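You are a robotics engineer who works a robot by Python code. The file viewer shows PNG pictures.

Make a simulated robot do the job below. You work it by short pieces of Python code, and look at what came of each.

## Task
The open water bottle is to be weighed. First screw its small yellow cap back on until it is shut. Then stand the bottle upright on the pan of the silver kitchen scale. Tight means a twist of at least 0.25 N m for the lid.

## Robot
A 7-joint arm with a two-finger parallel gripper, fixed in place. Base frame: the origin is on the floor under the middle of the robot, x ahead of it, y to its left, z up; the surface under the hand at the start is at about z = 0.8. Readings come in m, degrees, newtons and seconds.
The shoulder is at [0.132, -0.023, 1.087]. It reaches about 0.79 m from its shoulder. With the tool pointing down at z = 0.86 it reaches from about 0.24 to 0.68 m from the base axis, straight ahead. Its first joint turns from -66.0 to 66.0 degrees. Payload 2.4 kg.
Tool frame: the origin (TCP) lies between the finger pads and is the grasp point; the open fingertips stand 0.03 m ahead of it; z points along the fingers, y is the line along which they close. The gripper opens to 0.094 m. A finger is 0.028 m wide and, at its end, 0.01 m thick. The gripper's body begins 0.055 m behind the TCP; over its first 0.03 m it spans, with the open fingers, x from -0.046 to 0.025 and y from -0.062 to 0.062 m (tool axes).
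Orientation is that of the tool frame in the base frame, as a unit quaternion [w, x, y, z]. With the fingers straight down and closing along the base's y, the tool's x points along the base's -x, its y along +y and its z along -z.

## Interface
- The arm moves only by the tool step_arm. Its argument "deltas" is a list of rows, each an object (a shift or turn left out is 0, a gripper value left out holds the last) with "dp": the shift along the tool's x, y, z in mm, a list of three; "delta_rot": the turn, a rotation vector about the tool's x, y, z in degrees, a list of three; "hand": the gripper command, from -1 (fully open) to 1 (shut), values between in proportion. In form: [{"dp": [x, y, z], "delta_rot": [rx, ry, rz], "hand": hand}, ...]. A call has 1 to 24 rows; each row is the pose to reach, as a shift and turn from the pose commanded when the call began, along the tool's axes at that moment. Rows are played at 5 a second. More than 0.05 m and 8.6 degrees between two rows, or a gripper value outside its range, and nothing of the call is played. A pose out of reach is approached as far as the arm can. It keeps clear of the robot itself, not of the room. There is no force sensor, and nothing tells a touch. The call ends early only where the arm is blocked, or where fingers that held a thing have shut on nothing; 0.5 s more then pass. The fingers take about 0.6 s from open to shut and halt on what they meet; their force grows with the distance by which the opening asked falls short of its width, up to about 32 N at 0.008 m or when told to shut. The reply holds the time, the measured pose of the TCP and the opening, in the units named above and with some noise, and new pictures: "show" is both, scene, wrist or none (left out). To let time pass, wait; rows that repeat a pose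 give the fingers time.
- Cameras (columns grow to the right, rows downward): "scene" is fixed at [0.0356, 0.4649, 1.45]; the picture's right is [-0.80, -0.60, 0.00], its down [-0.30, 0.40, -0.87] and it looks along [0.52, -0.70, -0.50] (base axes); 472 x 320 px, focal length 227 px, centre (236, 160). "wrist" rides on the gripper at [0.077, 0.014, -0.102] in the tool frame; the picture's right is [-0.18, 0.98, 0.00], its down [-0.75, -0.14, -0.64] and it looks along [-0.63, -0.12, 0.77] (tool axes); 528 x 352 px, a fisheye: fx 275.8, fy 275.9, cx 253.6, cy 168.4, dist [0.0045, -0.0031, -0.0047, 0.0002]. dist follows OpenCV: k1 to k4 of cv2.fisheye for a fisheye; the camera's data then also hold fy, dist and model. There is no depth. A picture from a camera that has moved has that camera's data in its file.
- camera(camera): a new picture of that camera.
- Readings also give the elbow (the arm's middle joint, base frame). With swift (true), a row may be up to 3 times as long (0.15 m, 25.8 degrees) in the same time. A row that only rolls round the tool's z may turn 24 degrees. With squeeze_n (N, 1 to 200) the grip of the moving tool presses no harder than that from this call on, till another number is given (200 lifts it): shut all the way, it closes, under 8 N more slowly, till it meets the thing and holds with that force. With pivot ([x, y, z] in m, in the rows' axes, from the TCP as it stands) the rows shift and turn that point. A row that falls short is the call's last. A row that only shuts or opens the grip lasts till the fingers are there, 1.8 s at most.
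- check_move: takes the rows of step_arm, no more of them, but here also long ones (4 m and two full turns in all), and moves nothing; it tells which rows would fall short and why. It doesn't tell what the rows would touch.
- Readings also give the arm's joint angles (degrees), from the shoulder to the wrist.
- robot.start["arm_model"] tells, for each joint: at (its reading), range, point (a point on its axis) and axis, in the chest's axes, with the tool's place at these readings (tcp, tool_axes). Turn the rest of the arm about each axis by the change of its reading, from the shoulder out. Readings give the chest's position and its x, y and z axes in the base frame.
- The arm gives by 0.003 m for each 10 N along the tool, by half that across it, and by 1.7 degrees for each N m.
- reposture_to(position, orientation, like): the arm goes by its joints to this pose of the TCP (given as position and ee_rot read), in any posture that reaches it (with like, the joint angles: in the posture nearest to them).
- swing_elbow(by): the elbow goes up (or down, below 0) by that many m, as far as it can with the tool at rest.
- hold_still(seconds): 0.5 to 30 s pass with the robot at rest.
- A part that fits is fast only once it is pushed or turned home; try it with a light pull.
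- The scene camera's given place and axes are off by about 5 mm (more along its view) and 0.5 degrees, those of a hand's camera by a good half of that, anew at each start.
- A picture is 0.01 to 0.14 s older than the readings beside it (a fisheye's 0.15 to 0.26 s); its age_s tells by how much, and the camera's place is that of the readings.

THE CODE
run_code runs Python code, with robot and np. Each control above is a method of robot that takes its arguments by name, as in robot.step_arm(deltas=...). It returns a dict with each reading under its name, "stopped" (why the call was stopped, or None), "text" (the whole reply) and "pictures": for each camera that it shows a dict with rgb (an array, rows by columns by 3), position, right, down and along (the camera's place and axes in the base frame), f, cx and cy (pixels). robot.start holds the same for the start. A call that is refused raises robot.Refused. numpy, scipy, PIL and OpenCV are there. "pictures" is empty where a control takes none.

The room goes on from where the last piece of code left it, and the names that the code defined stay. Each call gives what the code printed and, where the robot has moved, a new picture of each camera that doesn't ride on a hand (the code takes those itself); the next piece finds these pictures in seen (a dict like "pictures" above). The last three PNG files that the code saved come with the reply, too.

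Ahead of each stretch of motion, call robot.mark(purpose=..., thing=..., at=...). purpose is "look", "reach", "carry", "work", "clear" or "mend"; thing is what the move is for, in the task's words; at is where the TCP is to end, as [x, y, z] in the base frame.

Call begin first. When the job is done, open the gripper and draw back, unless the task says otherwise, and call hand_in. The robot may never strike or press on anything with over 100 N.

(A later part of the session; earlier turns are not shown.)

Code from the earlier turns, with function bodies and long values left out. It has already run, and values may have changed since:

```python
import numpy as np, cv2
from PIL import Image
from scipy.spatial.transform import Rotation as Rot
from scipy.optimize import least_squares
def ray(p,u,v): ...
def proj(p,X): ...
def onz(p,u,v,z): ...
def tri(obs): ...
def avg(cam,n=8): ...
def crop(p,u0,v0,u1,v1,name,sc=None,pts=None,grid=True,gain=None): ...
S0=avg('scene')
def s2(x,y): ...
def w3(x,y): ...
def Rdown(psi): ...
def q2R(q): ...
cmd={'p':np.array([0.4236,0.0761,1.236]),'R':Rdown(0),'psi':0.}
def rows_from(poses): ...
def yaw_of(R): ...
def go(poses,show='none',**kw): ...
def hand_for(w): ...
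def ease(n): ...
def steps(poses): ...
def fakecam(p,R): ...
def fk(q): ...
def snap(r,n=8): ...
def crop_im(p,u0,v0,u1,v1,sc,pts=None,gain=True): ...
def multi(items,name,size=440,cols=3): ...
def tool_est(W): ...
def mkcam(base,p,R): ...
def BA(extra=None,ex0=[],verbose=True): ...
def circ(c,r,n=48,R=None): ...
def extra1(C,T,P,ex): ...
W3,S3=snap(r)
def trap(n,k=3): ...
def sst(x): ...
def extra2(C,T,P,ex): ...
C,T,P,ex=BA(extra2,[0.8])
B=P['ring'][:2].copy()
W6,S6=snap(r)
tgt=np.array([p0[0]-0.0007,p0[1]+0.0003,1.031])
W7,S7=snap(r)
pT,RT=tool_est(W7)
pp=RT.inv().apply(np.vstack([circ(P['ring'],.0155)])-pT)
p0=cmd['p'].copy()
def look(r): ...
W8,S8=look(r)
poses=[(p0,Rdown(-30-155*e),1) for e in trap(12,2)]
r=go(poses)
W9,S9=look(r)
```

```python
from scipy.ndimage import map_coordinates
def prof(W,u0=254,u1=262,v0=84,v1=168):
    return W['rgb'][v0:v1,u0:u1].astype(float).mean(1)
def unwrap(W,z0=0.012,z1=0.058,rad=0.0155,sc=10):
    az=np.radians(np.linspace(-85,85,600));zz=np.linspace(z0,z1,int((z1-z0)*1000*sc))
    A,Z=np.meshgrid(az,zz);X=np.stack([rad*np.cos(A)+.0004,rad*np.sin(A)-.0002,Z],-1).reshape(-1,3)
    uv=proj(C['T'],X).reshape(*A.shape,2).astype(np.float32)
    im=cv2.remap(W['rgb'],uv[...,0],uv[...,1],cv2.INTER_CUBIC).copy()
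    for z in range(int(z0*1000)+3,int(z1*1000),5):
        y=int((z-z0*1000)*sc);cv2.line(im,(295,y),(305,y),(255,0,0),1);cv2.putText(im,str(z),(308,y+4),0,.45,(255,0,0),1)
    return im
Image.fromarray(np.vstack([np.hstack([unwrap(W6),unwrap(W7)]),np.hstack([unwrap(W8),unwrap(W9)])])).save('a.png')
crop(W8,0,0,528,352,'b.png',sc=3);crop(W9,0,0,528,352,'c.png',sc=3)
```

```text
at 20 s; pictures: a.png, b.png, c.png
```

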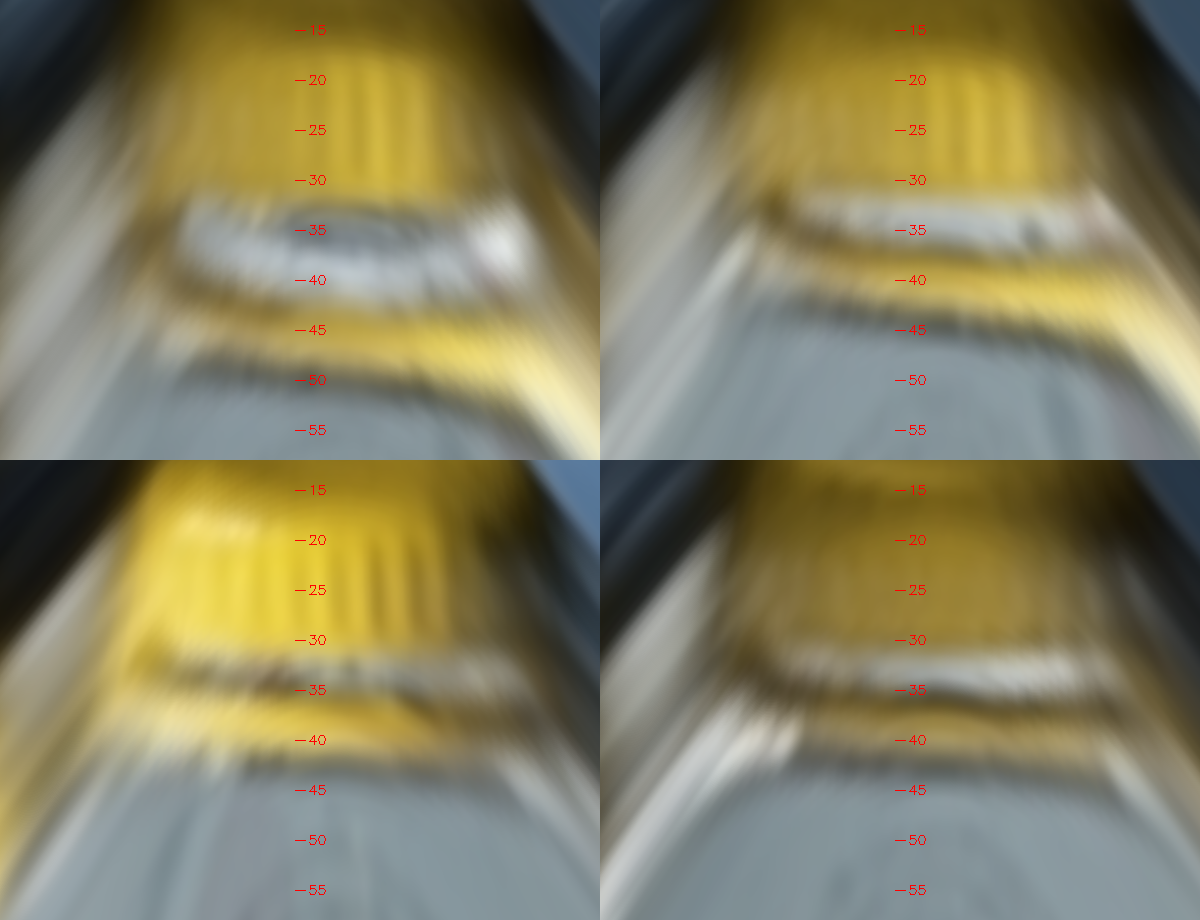

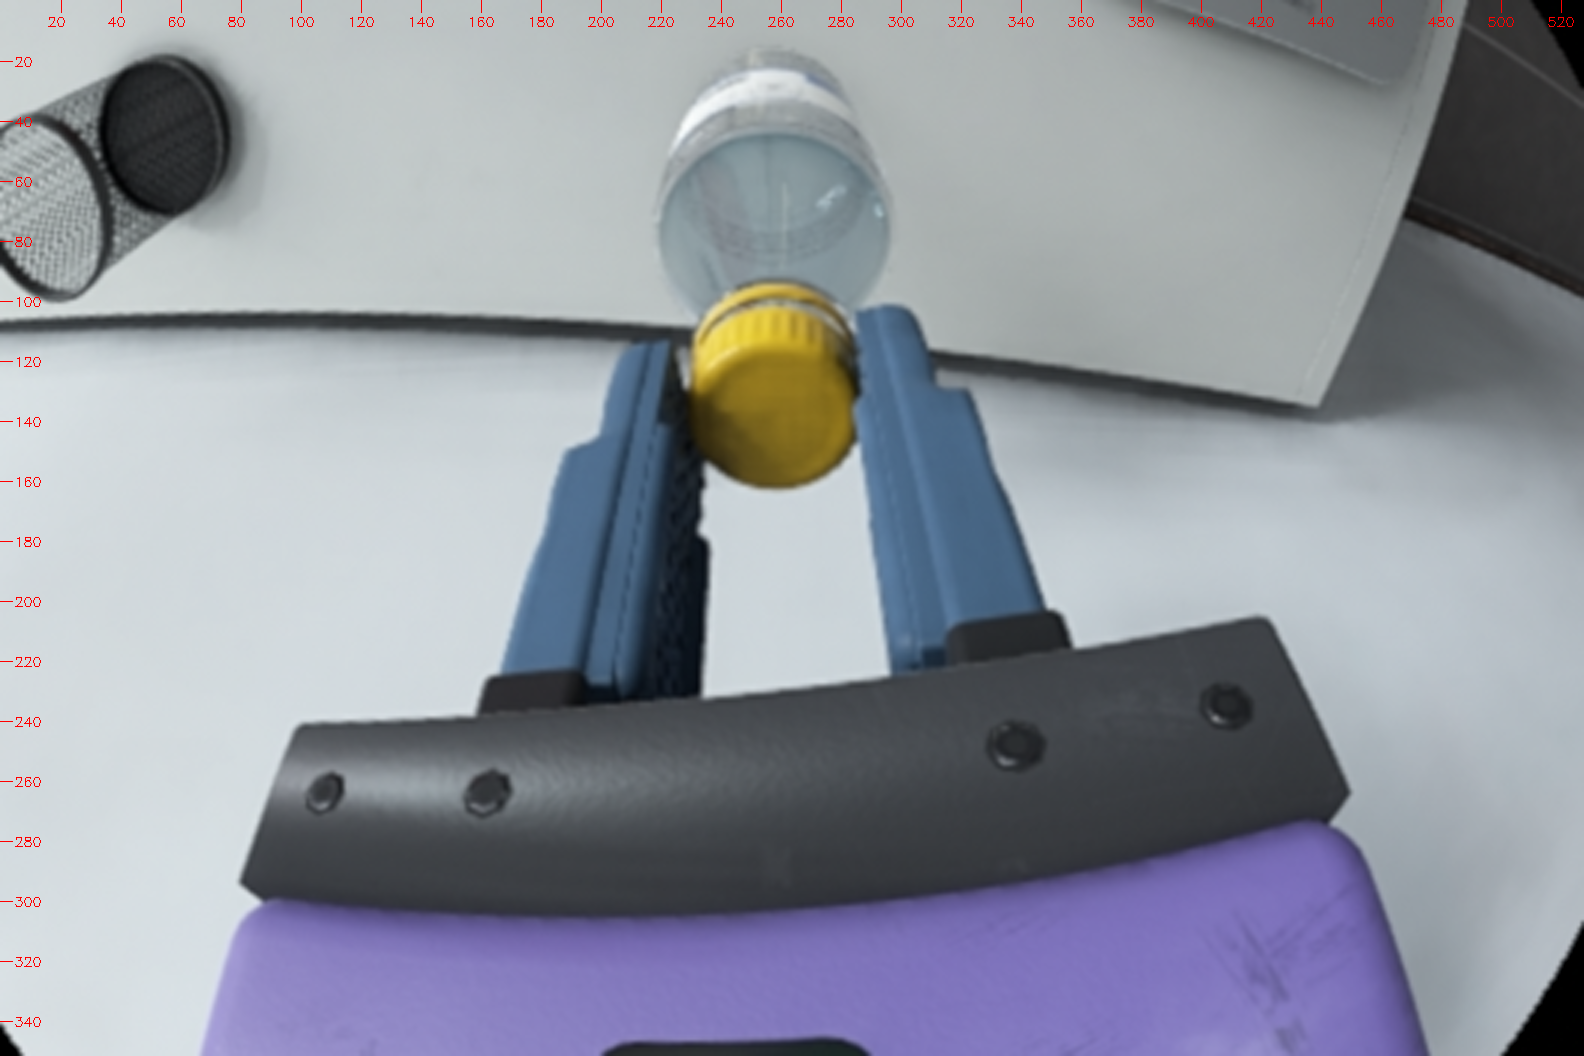

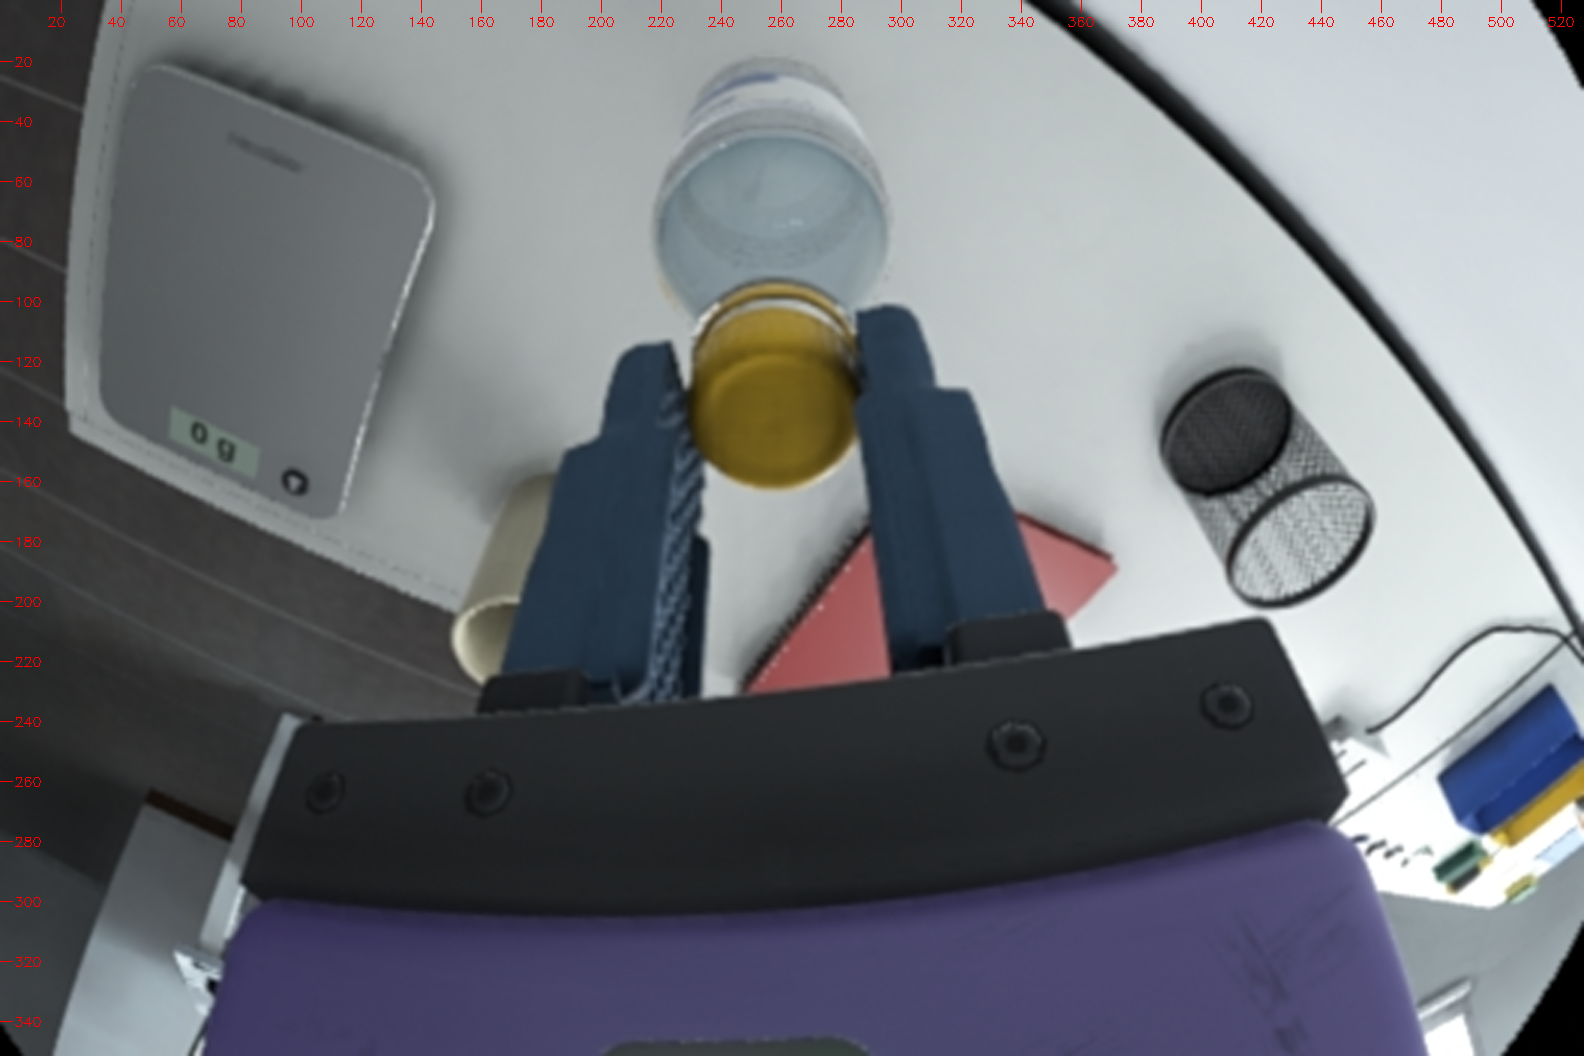

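```python
p0=cmd['p'].copy();p1=np.array([0.5062,-0.2500,1.0368])
robot.mark(purpose='work',thing='small yellow cap',at=p1.tolist())
h=hand_for(0.043)
poses=[((p0+p1)/2,Rdown(-185),1),(p1,Rdown(-185),1),(p1,Rdown(-185),h)]+[(p1,Rdown(-185+295*e),h) for e in trap(15,2)]
steps(poses)
r=go(poses)
W10,S10=look(r)
Image.fromarray(np.hstack([unwrap(W7),unwrap(W10)])).save('b.png')
```

```text
mm [3. 3. 0. 0. 0. 0. 0. 0. 0. 0. 0. 0. 0. 0. 0. 0. 0. 0.] deg [np.float64(0.0), np.float64(0.0), np.float64(0.0), np.float64(6.7), np.float64(17.9), np.float64(22.3), np.float64(22.3), np.float64(22.3), np.float64(22.3), np.float64(22.3), np.float64(22.3), np.float64(22.3), np.float64(22.3), np.float64(22.3), np.float64(22.3), np.float64(22.3), np.float64(17.9), np.float64(6.7)]
time_s: 24.6
position: [0.5053, -0.25, 1.0368]
ee_rot: [0.0, 0.821, -0.571, -0.003]
opening: 0.0428
joint angles: [46.5, -26.3, 35.9, 82.5, 0.0, 61.8, -130.6]
elbow: [0.2735, -0.1653, 1.3408]
joints allow a turn about the tool's z of: [310.0, -40.0]
chest position: [0.0011, 0.0004, 1.1191]
chest axes: [[1.0, 0.0, 0.0], [0.0, 1.0, 0.0], [0.0, 0.0, 1.0]]
stopped None | err mm [-0.9  0.   0. ] yaw,tilt (np.float64(110.36280762979607), array([-0.28221333,  0.19627748]))
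tool from cam [ 0.5055 -0.2504  1.0374] (np.float64(110.39011171168131), array([-0.12316849,  0.13758327]))
fk [ 0.5056 -0.2493  1.0378] (np.float64(110.40068691219336), array([-0.19296833,  0.07334808]))
est [ 0.5055 -0.2499  1.0373] (np.float64(110.38455198582581), array([-0.1994569 ,  0.13572969]))
at 25 s; pictures: scene, a.png, b.png
```

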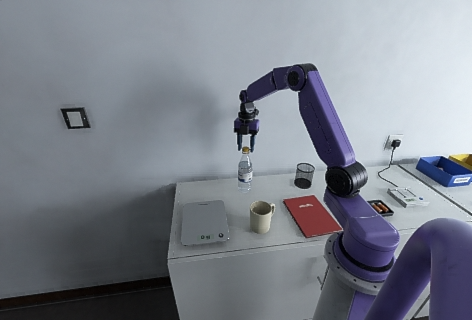

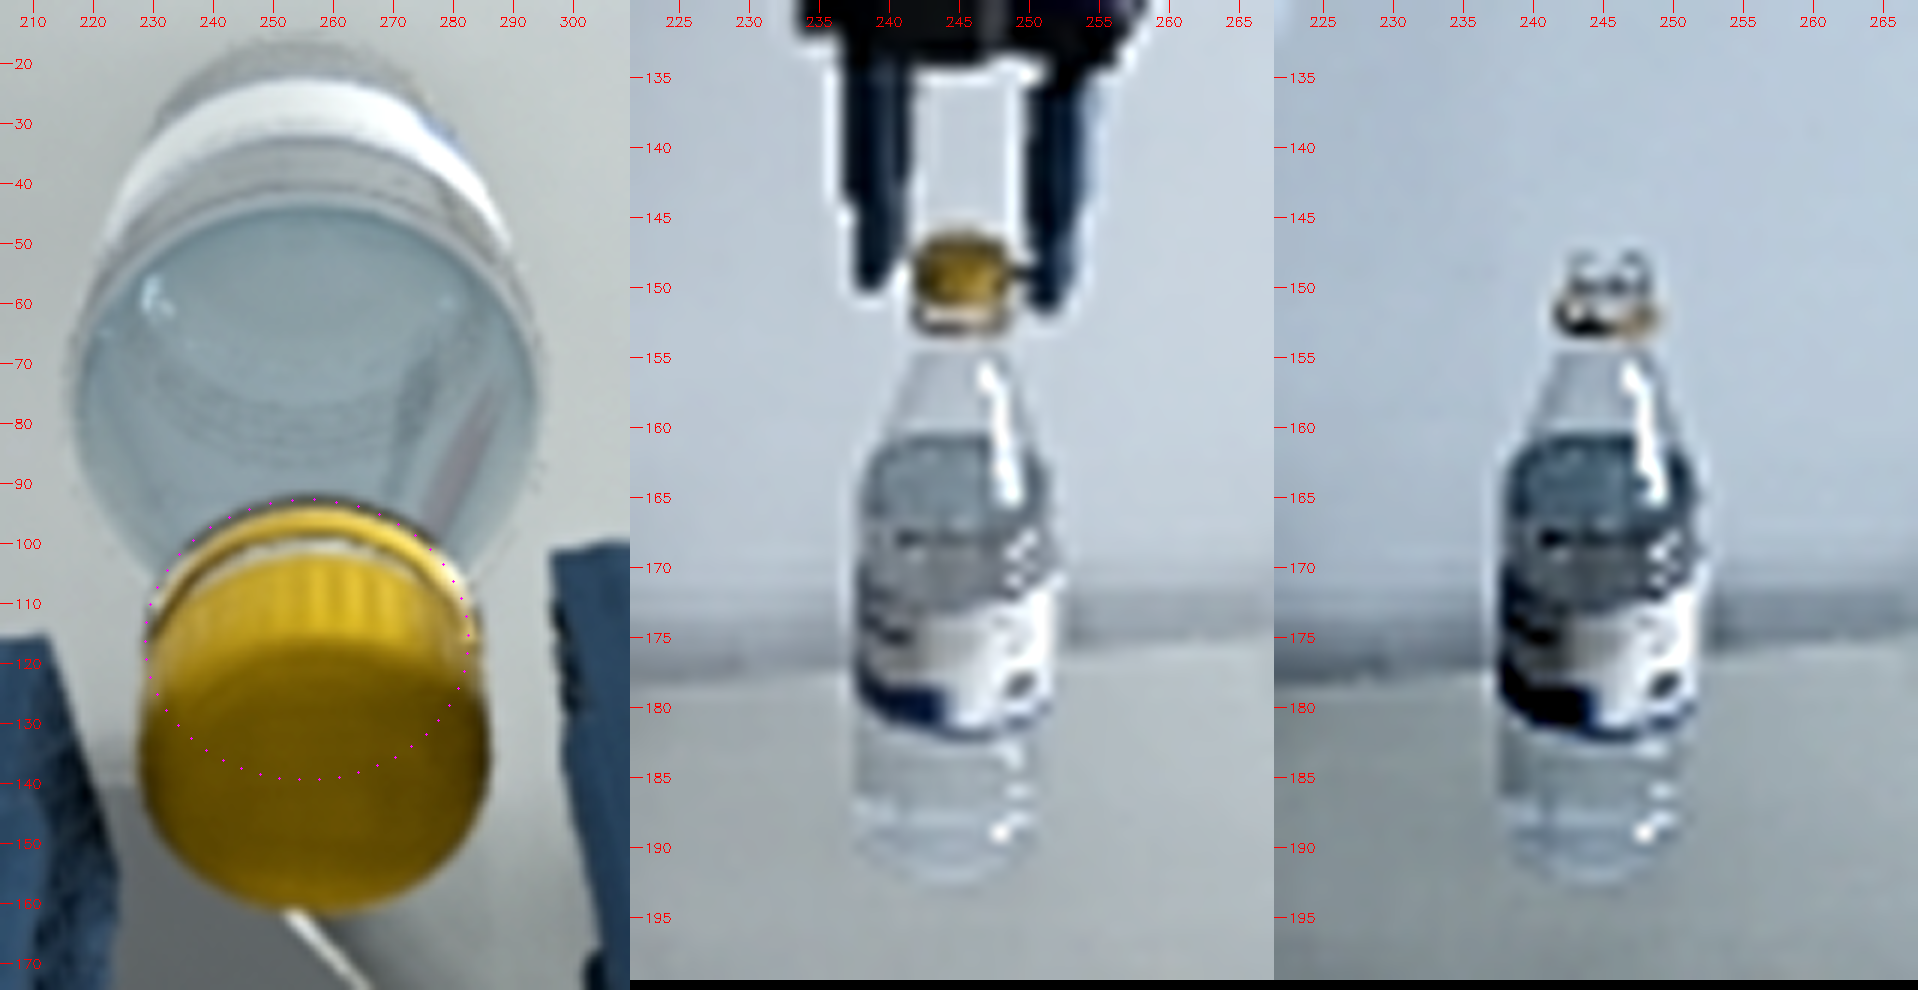

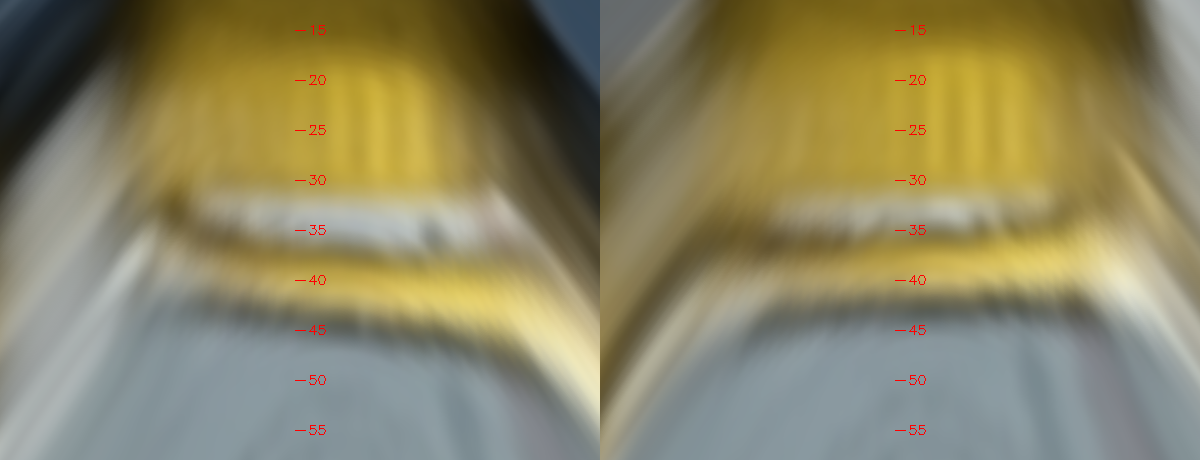

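```python
p1=cmd['p'].copy();pa=np.array([0.5060,-0.2501,1.0335]);pb=np.array([0.5060,-0.2501,1.0315])
robot.mark(purpose='work',thing='small yellow cap',at=pb.tolist())
poses=[(p1,Rdown(110),1),(pa,Rdown(107),1),(pb,Rdown(100),1)]
for a in [85,68,50,32,14,-4,-19,-28,-30]: poses.append((pb,Rdown(a),1))
r=go(poses)
W11,S11=look(r)
Image.fromarray(np.hstack([unwrap(W8),unwrap(W11)])).save('b.png')
```

```text
time_s: 27.8
position: [0.5059, -0.2512, 1.0361]
ee_rot: [0.002, 0.256, 0.967, -0.001]
opening: 0.0303
joint angles: [33.8, -9.8, 34.3, 85.7, 0.0, 59.8, 5.7]
elbow: [0.2825, -0.15, 1.3445]
joints allow a turn about the tool's z of: [170.0, -180.0]
chest position: [0.001, 0.0004, 1.1191]
chest axes: [[1.0, 0.0, 0.0001], [0.0, 1.0, 0.0], [-0.0001, 0.0, 1.0]]
stopped None | err mm [-0.1 -1.1  4.6] yaw,tilt (np.float64(-29.656103005610184), array([ 0.19216357, -0.16937421]))
tool from cam [ 0.5071 -0.2515  1.0342] (np.float64(-29.665492153516237), array([ 0.18556413, -0.24367454]))
fk [ 0.5067 -0.2506  1.0362] (np.float64(-29.6992866526352), array([ 0.17771001, -0.07678063]))
est [ 0.5066 -0.2511  1.0355] (np.float64(-29.67364571803171), array([ 0.18513736, -0.16327755]))
at 28 s; pictures: scene, a.png, b.png
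```

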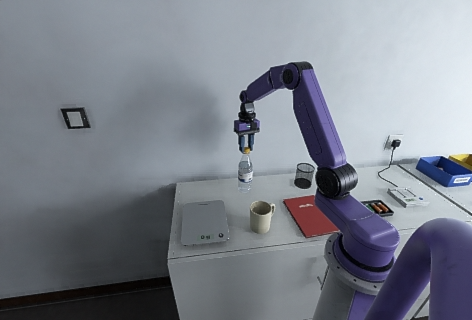

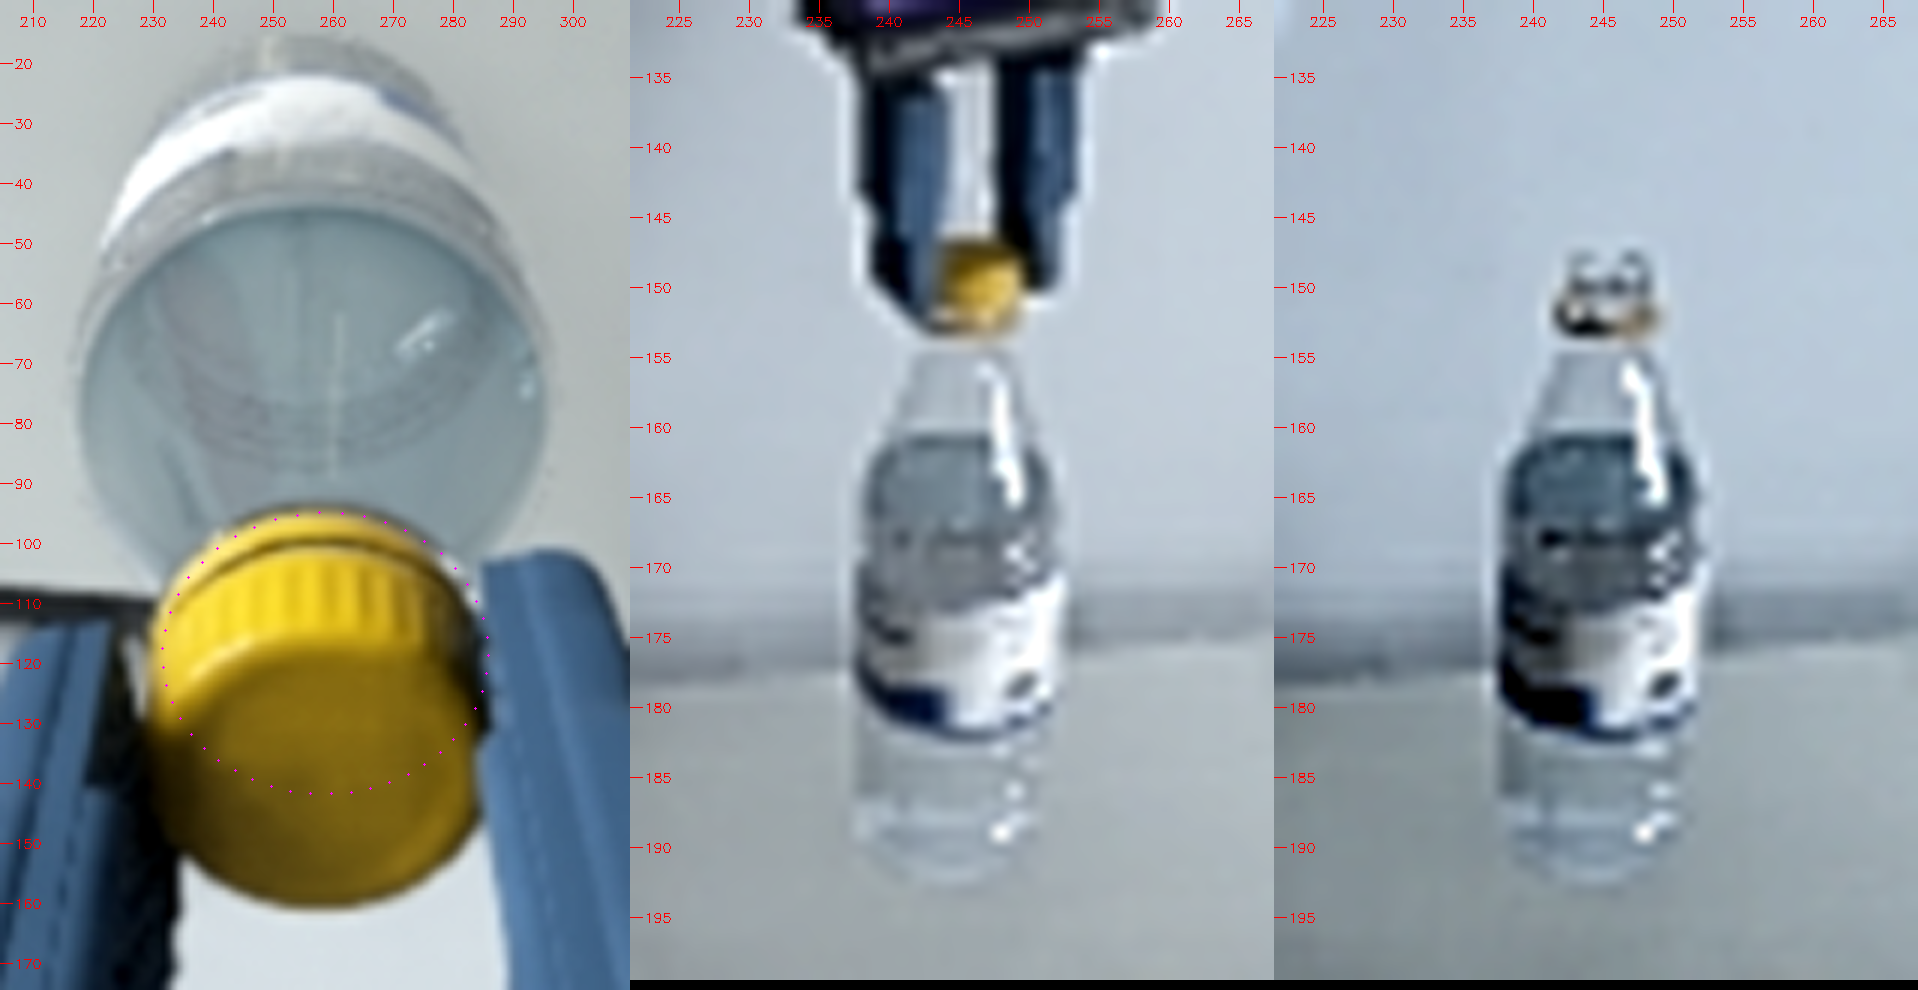

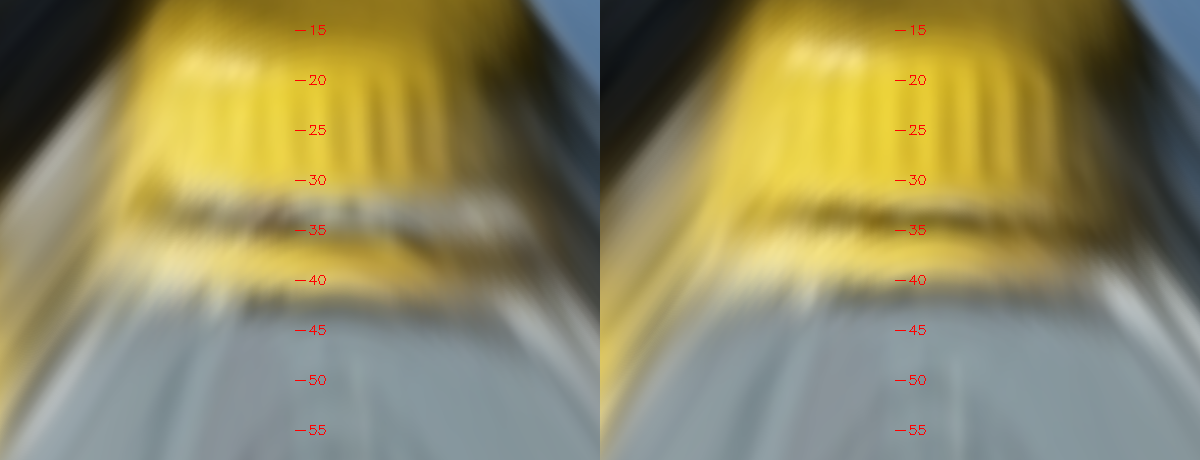

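```python
pb=cmd['p'].copy();pc=pb-[0,0,0.003]
robot.mark(purpose='work',thing='small yellow cap',at=pc.tolist())
poses=[(pc,Rdown(-30-155*e),1) for e in trap(12,2)]
r=go(poses)
W12,S12=look(r)
Image.fromarray(np.hstack([unwrap(W9),unwrap(W12)])).save('b.png')
```

```text
time_s: 30.6
position: [0.5067, -0.2523, 1.034]
ee_rot: [0.0, 0.999, -0.044, 0.001]
opening: 0.0303
joint angles: [15.0, 14.9, 34.9, 84.9, 0.1, 60.0, 155.2]
elbow: [0.2933, -0.1271, 1.3458]
joints allow a turn about the tool's z of: [20.0, -340.0]
chest position: [0.0009, 0.0005, 1.1191]
chest axes: [[1.0, 0.0, 0.0001], [0.0, 1.0, -0.0001], [-0.0001, 0.0001, 1.0]]
stopped None | err mm [ 0.7 -2.2  5.5] yaw,tilt (np.float64(174.95617906629286), array([ 0.11448407, -0.00504234]))
tool from cam [ 0.508  -0.2504  1.0336] (np.float64(174.79689960256482), array([0.21332291, 0.11993076]))
fk [ 0.5069 -0.2515  1.0351] (np.float64(174.85090265813943), array([ 0.21207851, -0.01958276]))
est [ 0.5072 -0.2514  1.0342] (np.float64(174.86800305275975), array([0.17993688, 0.03179382]))
at 31 s; pictures: scene, a.png, b.png
```

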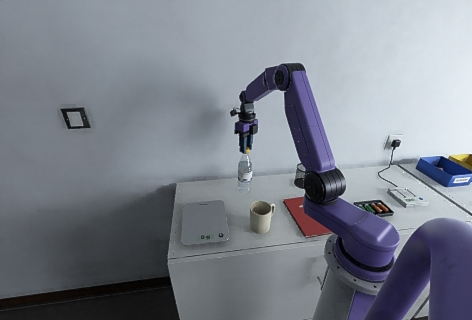

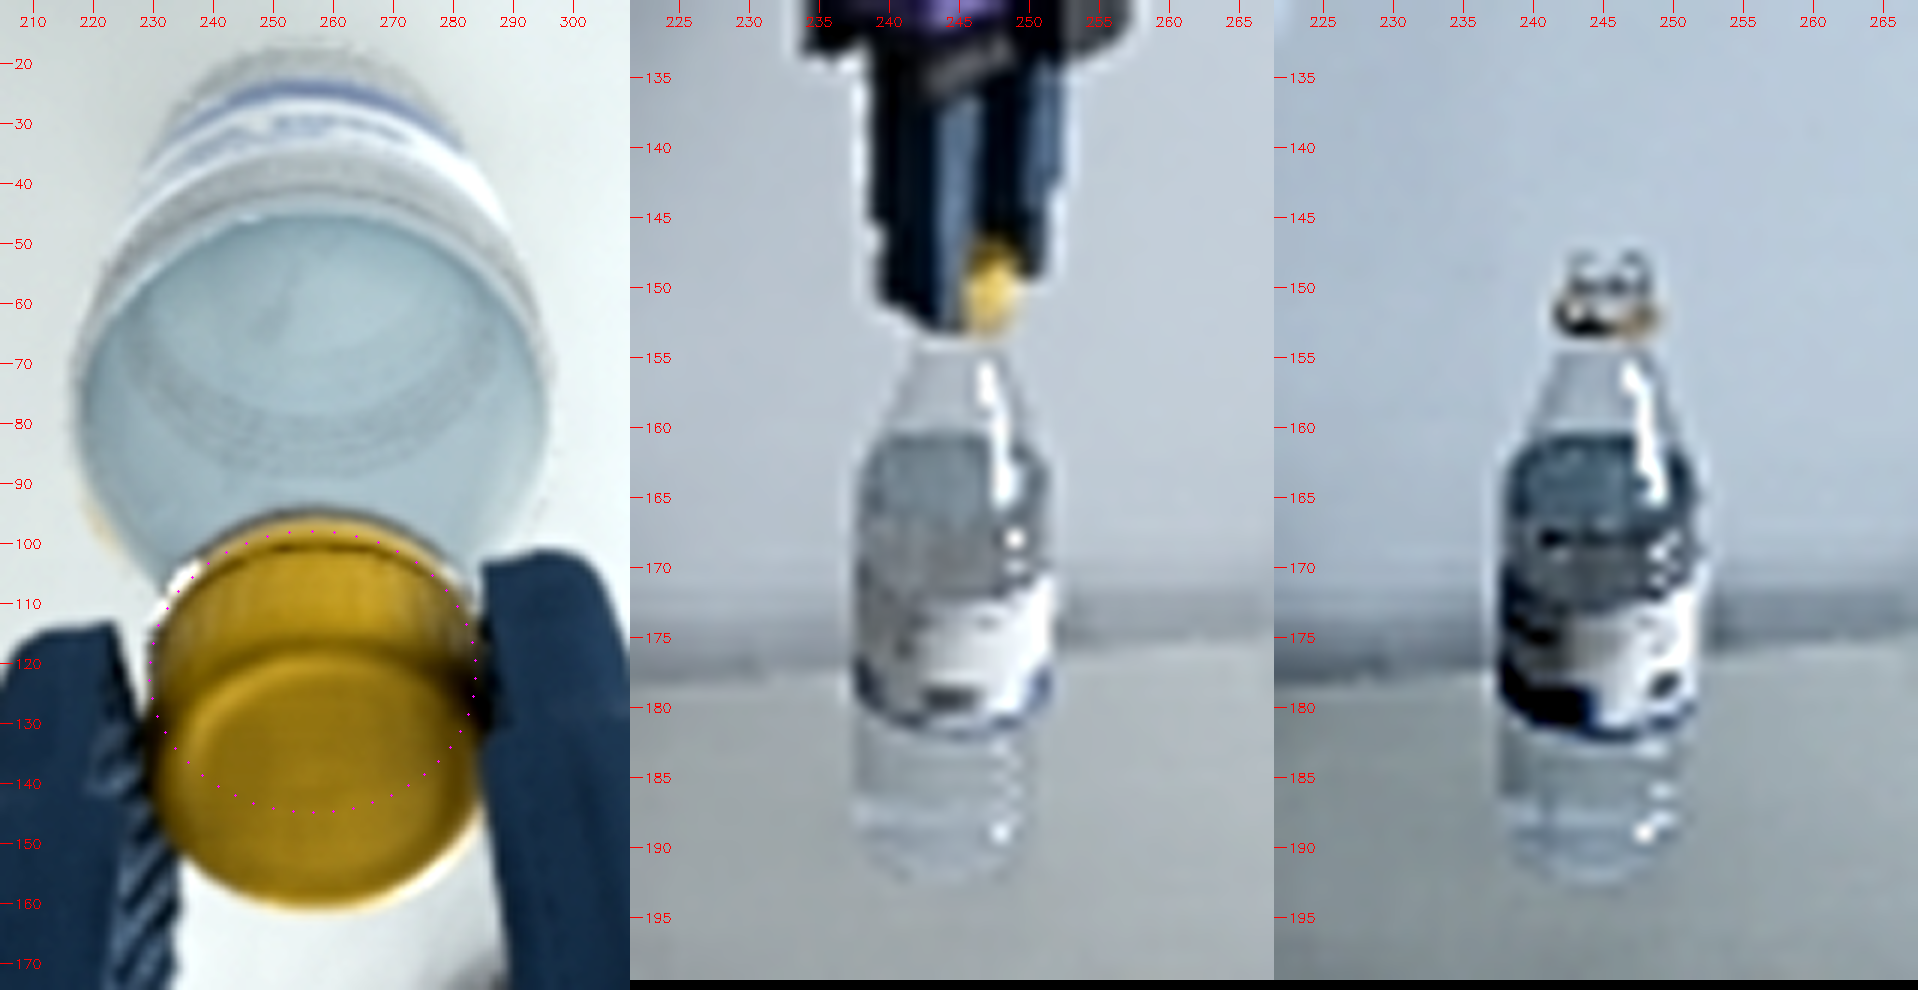

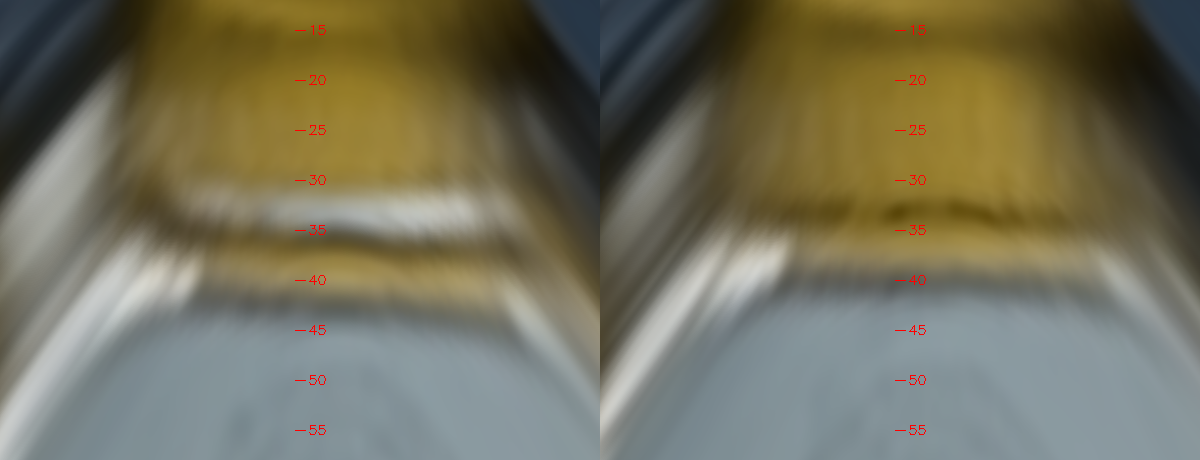

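```python
camT_p=C['T']['position'];camT_R=Rot.from_matrix(np.stack([C['T']['right'],C['T']['down'],C['T']['along']],1))
def wcam(W,pose=None):
    p,R=pose or tool_est(W); return mkcam(W,p+R.apply(camT_p),R*camT_R)
def label(W,az0=-70,az1=70,k=8):
    az=np.radians(np.arange(az0,az1,1/k));zz=np.linspace(0.92,0.84,200)
    p,R=tool_est(W);A,Z=np.meshgrid(az,zz)
    X=np.stack([.032*np.cos(A),.032*np.sin(A),p[2]-Z],-1).reshape(-1,3)
    uv=proj(C['T'],X).reshape(*A.shape,2).astype(np.float32)
    im=cv2.remap(W['rgb'],uv[...,0],uv[...,1],cv2.INTER_CUBIC).astype(float)
    lo,hi=np.percentile(im,[.5,99.5]);im=np.clip((im-lo)/(hi-lo)*255,0,255).astype(np.uint8)
    for a in range(az0+10,az1,10):
        x=(a-az0)*k;cv2.line(im,(x,0),(x,10),(255,0,0),1);cv2.putText(im,str(a),(x-10,24),0,.45,(255,0,0),1)
    return im
Image.fromarray(np.vstack([label(W) for W in (W8,W11,W9,W12)])).save('a.png')
c9=wcam(W9);nn=np.array([0.709,-0.705])
crop(W12,330,0,528,200,'b.png')
for u,v in [(340,0),(352,0),(437,80),(443,78),(500,168),(504,166)]:
    X=onz(c9,u,v,0.798);print(X.round(4),(X[:2]-B)@nn)
print(robot.check_move(deltas=rows_from([(cmd['p']-[0,0,.007],Rdown(-192),1),(cmd['p']-[0,0,.007],Rdown(-199),1),(cmd['p']-[0,0,.007],Rdown(-203),1)]))['text'])
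```

```text
[ 0.5374 -0.3606  0.798 ] 0.09941136614472137
[ 0.5354 -0.3757  0.798 ] 0.10855922550952578
[ 0.4077 -0.498   0.798 ] 0.10431394259819983
[ 0.4096 -0.5093  0.798 ] 0.11365694080379818
[ 0.177  -0.7134  0.798 ] 0.09262110037089642
[ 0.1794 -0.7264  0.798 ] 0.10342952306554014
every row is in reach
at 31 s; pictures: scene, a.png, b.png
```

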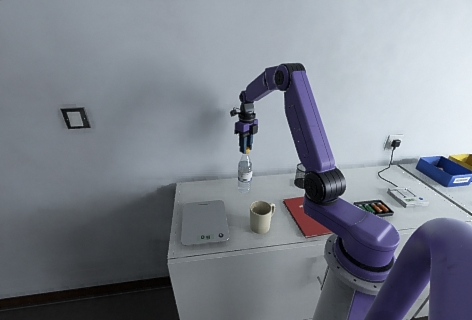

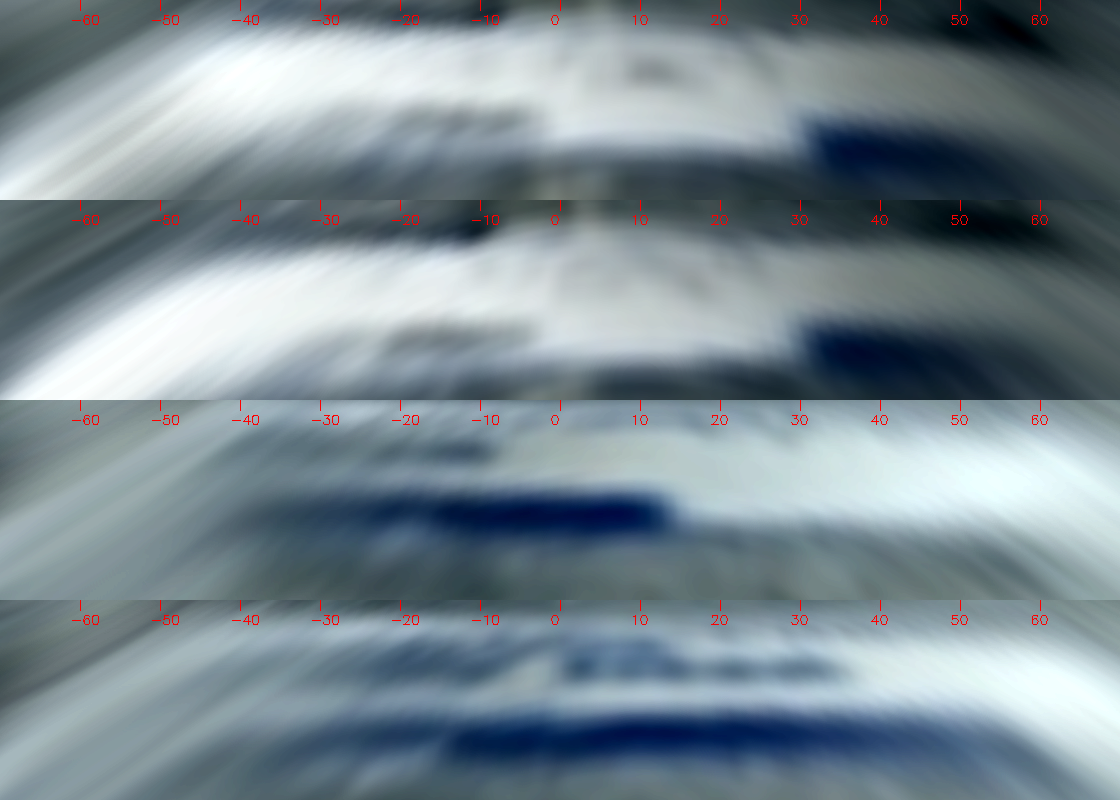

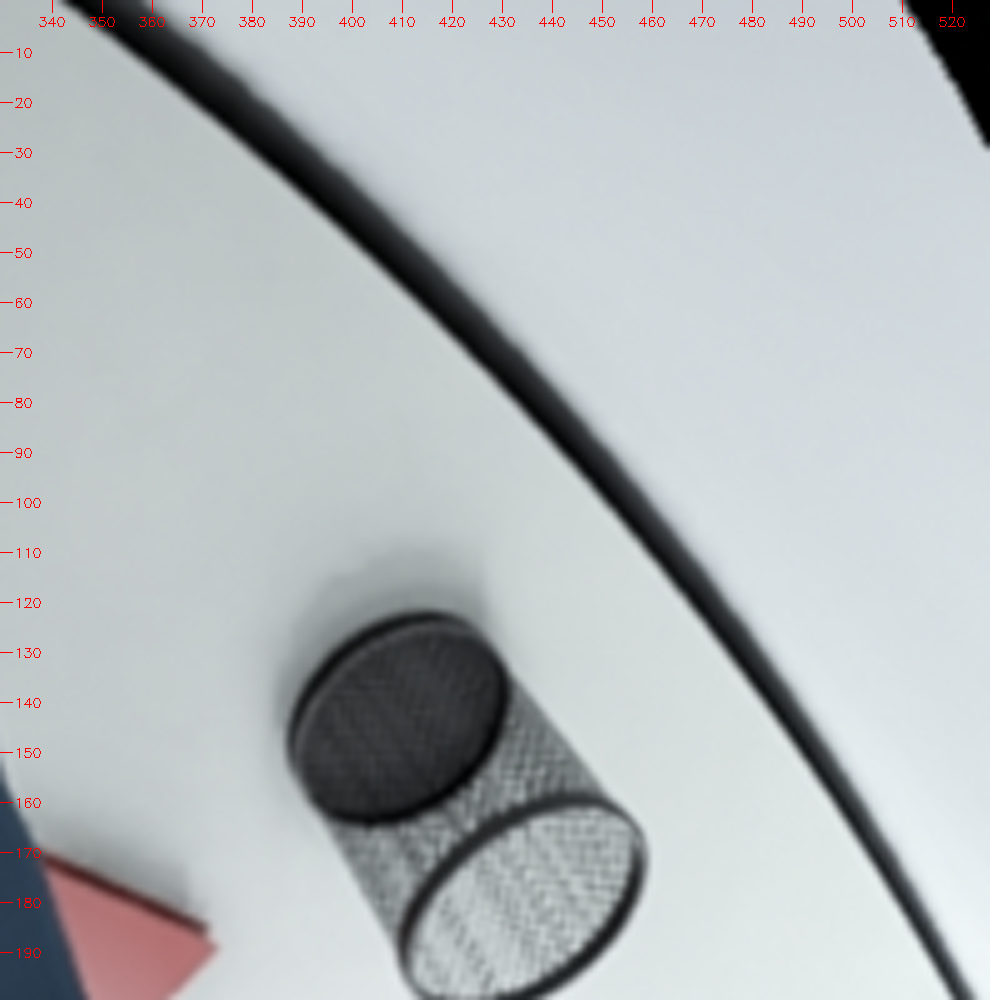

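```python
p0=cmd['p'].copy();p1=np.array([0.5067,-0.2507,1.0332])
robot.mark(purpose='work',thing='small yellow cap',at=p1.tolist())
poses=[((p0+p1)/2,Rdown(-185),1),(p1,Rdown(-185),1),(p1,Rdown(-185),h)]+[(p1,Rdown(-185+105*e),h) for e in trap(7,2)]
r=go(poses)
W13,S13=look(r)
Image.fromarray(np.hstack([unwrap(W12),unwrap(W13)])).save('b.png')
Image.fromarray(np.vstack([label(W) for W in (W11,W13)])).save('c.png')
```

```text
time_s: 33.5
position: [0.5055, -0.251, 1.0344]
ee_rot: [0.001, 0.644, 0.765, 0.0]
opening: 0.0436
joint angles: [28.3, -2.4, 34.1, 86.6, 0.0, 59.0, 54.2]
elbow: [0.2839, -0.1424, 1.3472]
joints allow a turn about the tool's z of: [120.0, -230.0]
chest position: [0.0011, 0.0004, 1.1191]
chest axes: [[1.0, 0.0, 0.0], [0.0, 1.0, 0.0], [0.0, 0.0, 1.0]]
stopped None | err mm [-1.2 -0.3  1.2] yaw,tilt (np.float64(-80.18341806175555), array([ 0.08766587, -0.07379977]))
tool from cam [ 0.5076 -0.2512  1.0336] (np.float64(-80.0521940008595), array([ 0.12049217, -0.0422966 ]))
fk [ 0.5056 -0.2518  1.0338] (np.float64(-80.09965525638296), array([ 0.2650086 , -0.12633773]))
est [ 0.5062 -0.2513  1.0339] (np.float64(-80.11173010917847), array([ 0.15772596, -0.08082346]))
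at 33 s; pictures: scene, a.png, b.png, c.png
```

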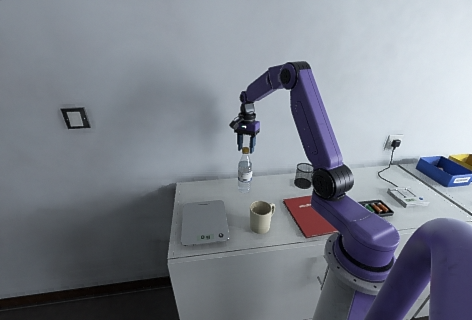

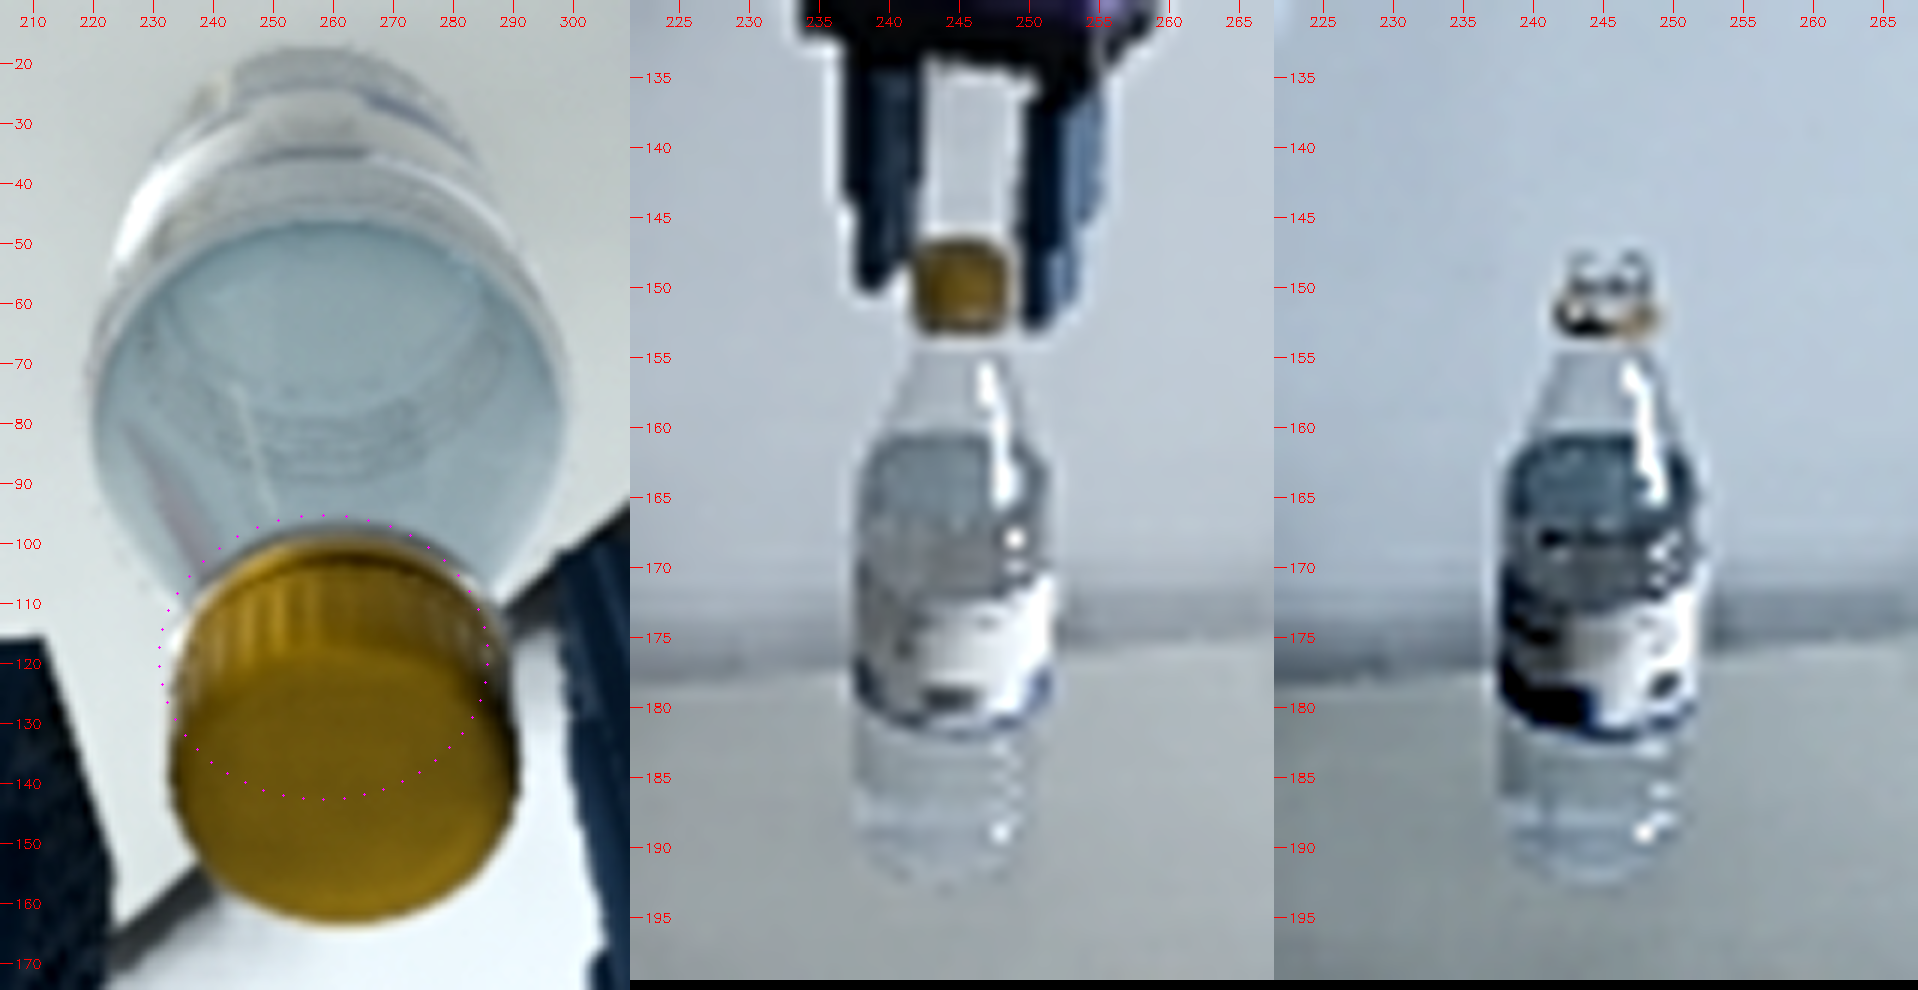

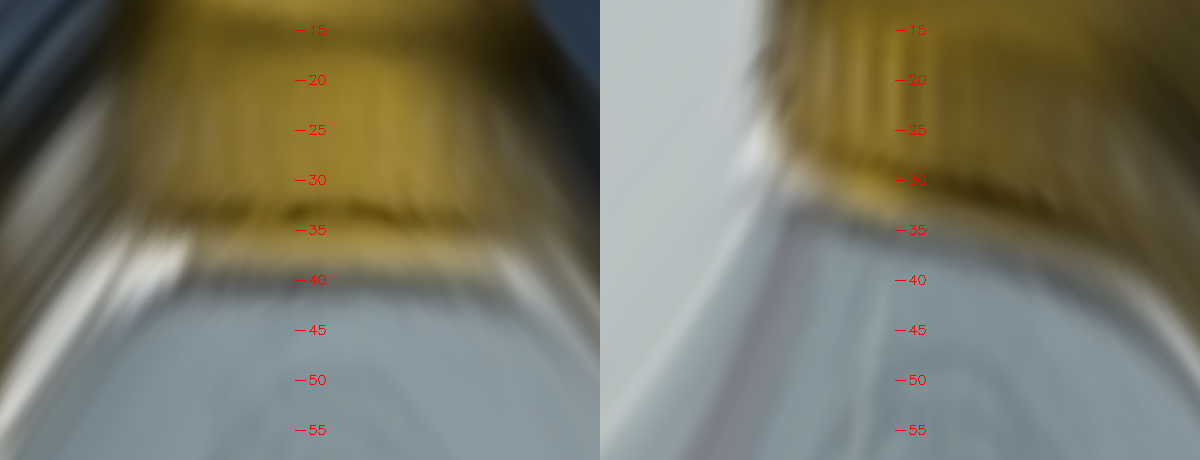

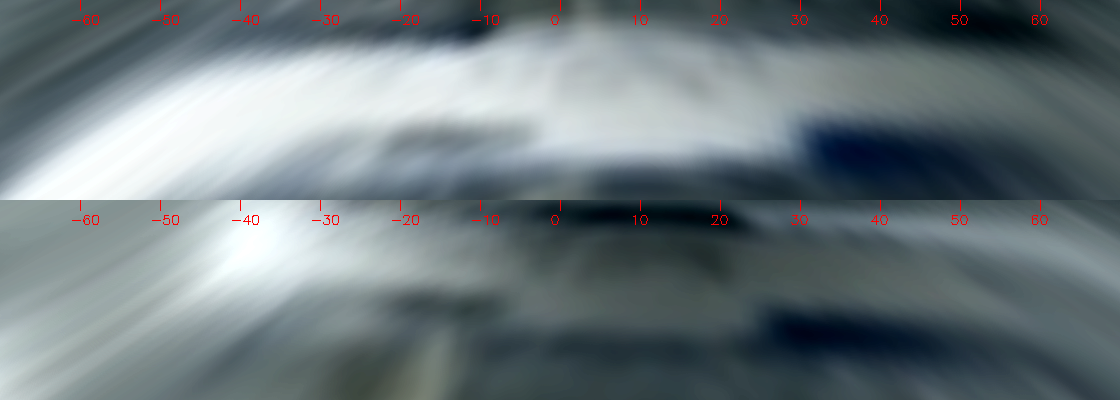

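```python
def capfit(W,c0,name=None):
    # fit far (top) outline of the cap from yellowness edge
    im=W['rgb'].astype(float);Y=(im[...,0]-im[...,2])/(im.sum(2)+30)
    L=im.mean(2);pts=[]
    for a in np.radians(np.arange(-5,186,5)):
        rr=np.arange(17,34,.1);u=c0[0]+rr*np.cos(a);v=c0[1]+rr*np.sin(a)
        y=map_coordinates(im[...,2],[v,u],order=3);g=np.gradient(y);i=g.argmax()
        if g[i]>2.0: pts.append((u[i],v[i]))
    pts=np.array(pts);X=np.array([onz(C['T'],u,v,0.022) for u,v in pts])
    s=least_squares(lambda q:(np.hypot(X[:,0]-q[0],X[:,1]-q[1])-q[2])*1e4,[0,0,.015],loss='soft_l1')
    return s.x*1e3,len(pts)
for nm,W,c in [('W3',W3,(259,135)),('W10',W10,(257,138)),('W13',W13,(262,140)),('W12',W12,(257,138))]: print(nm,capfit(W,c))
pT,RT=tool_est(W13);q,_=capfit(W13,(262,140));print(pT+RT.apply([q[0]/1e3,q[1]/1e3,.022]))
pT,RT=tool_est(W10);q,_=capfit(W10,(257,138));print(pT+RT.apply([q[0]/1e3,q[1]/1e3,.022]))
crop(W13,0,0,528,352,'b.png',sc=3)
```

```text
W3 (array([ 0.57838596,  0.85674339, 14.74060543]), 33)
W10 (array([-0.41167556, -0.69479929, 15.19001787]), 39)
W13 (array([-2.38801902,  1.76222349, 15.21093437]), 37)
W12 (array([-0.53153925, -0.87519131, 14.60611687]), 31)
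[ 0.50844298 -0.25342869  1.01194176]
[ 0.50590156 -0.24920544  1.01534447]
at 33 s; pictures: b.png
```

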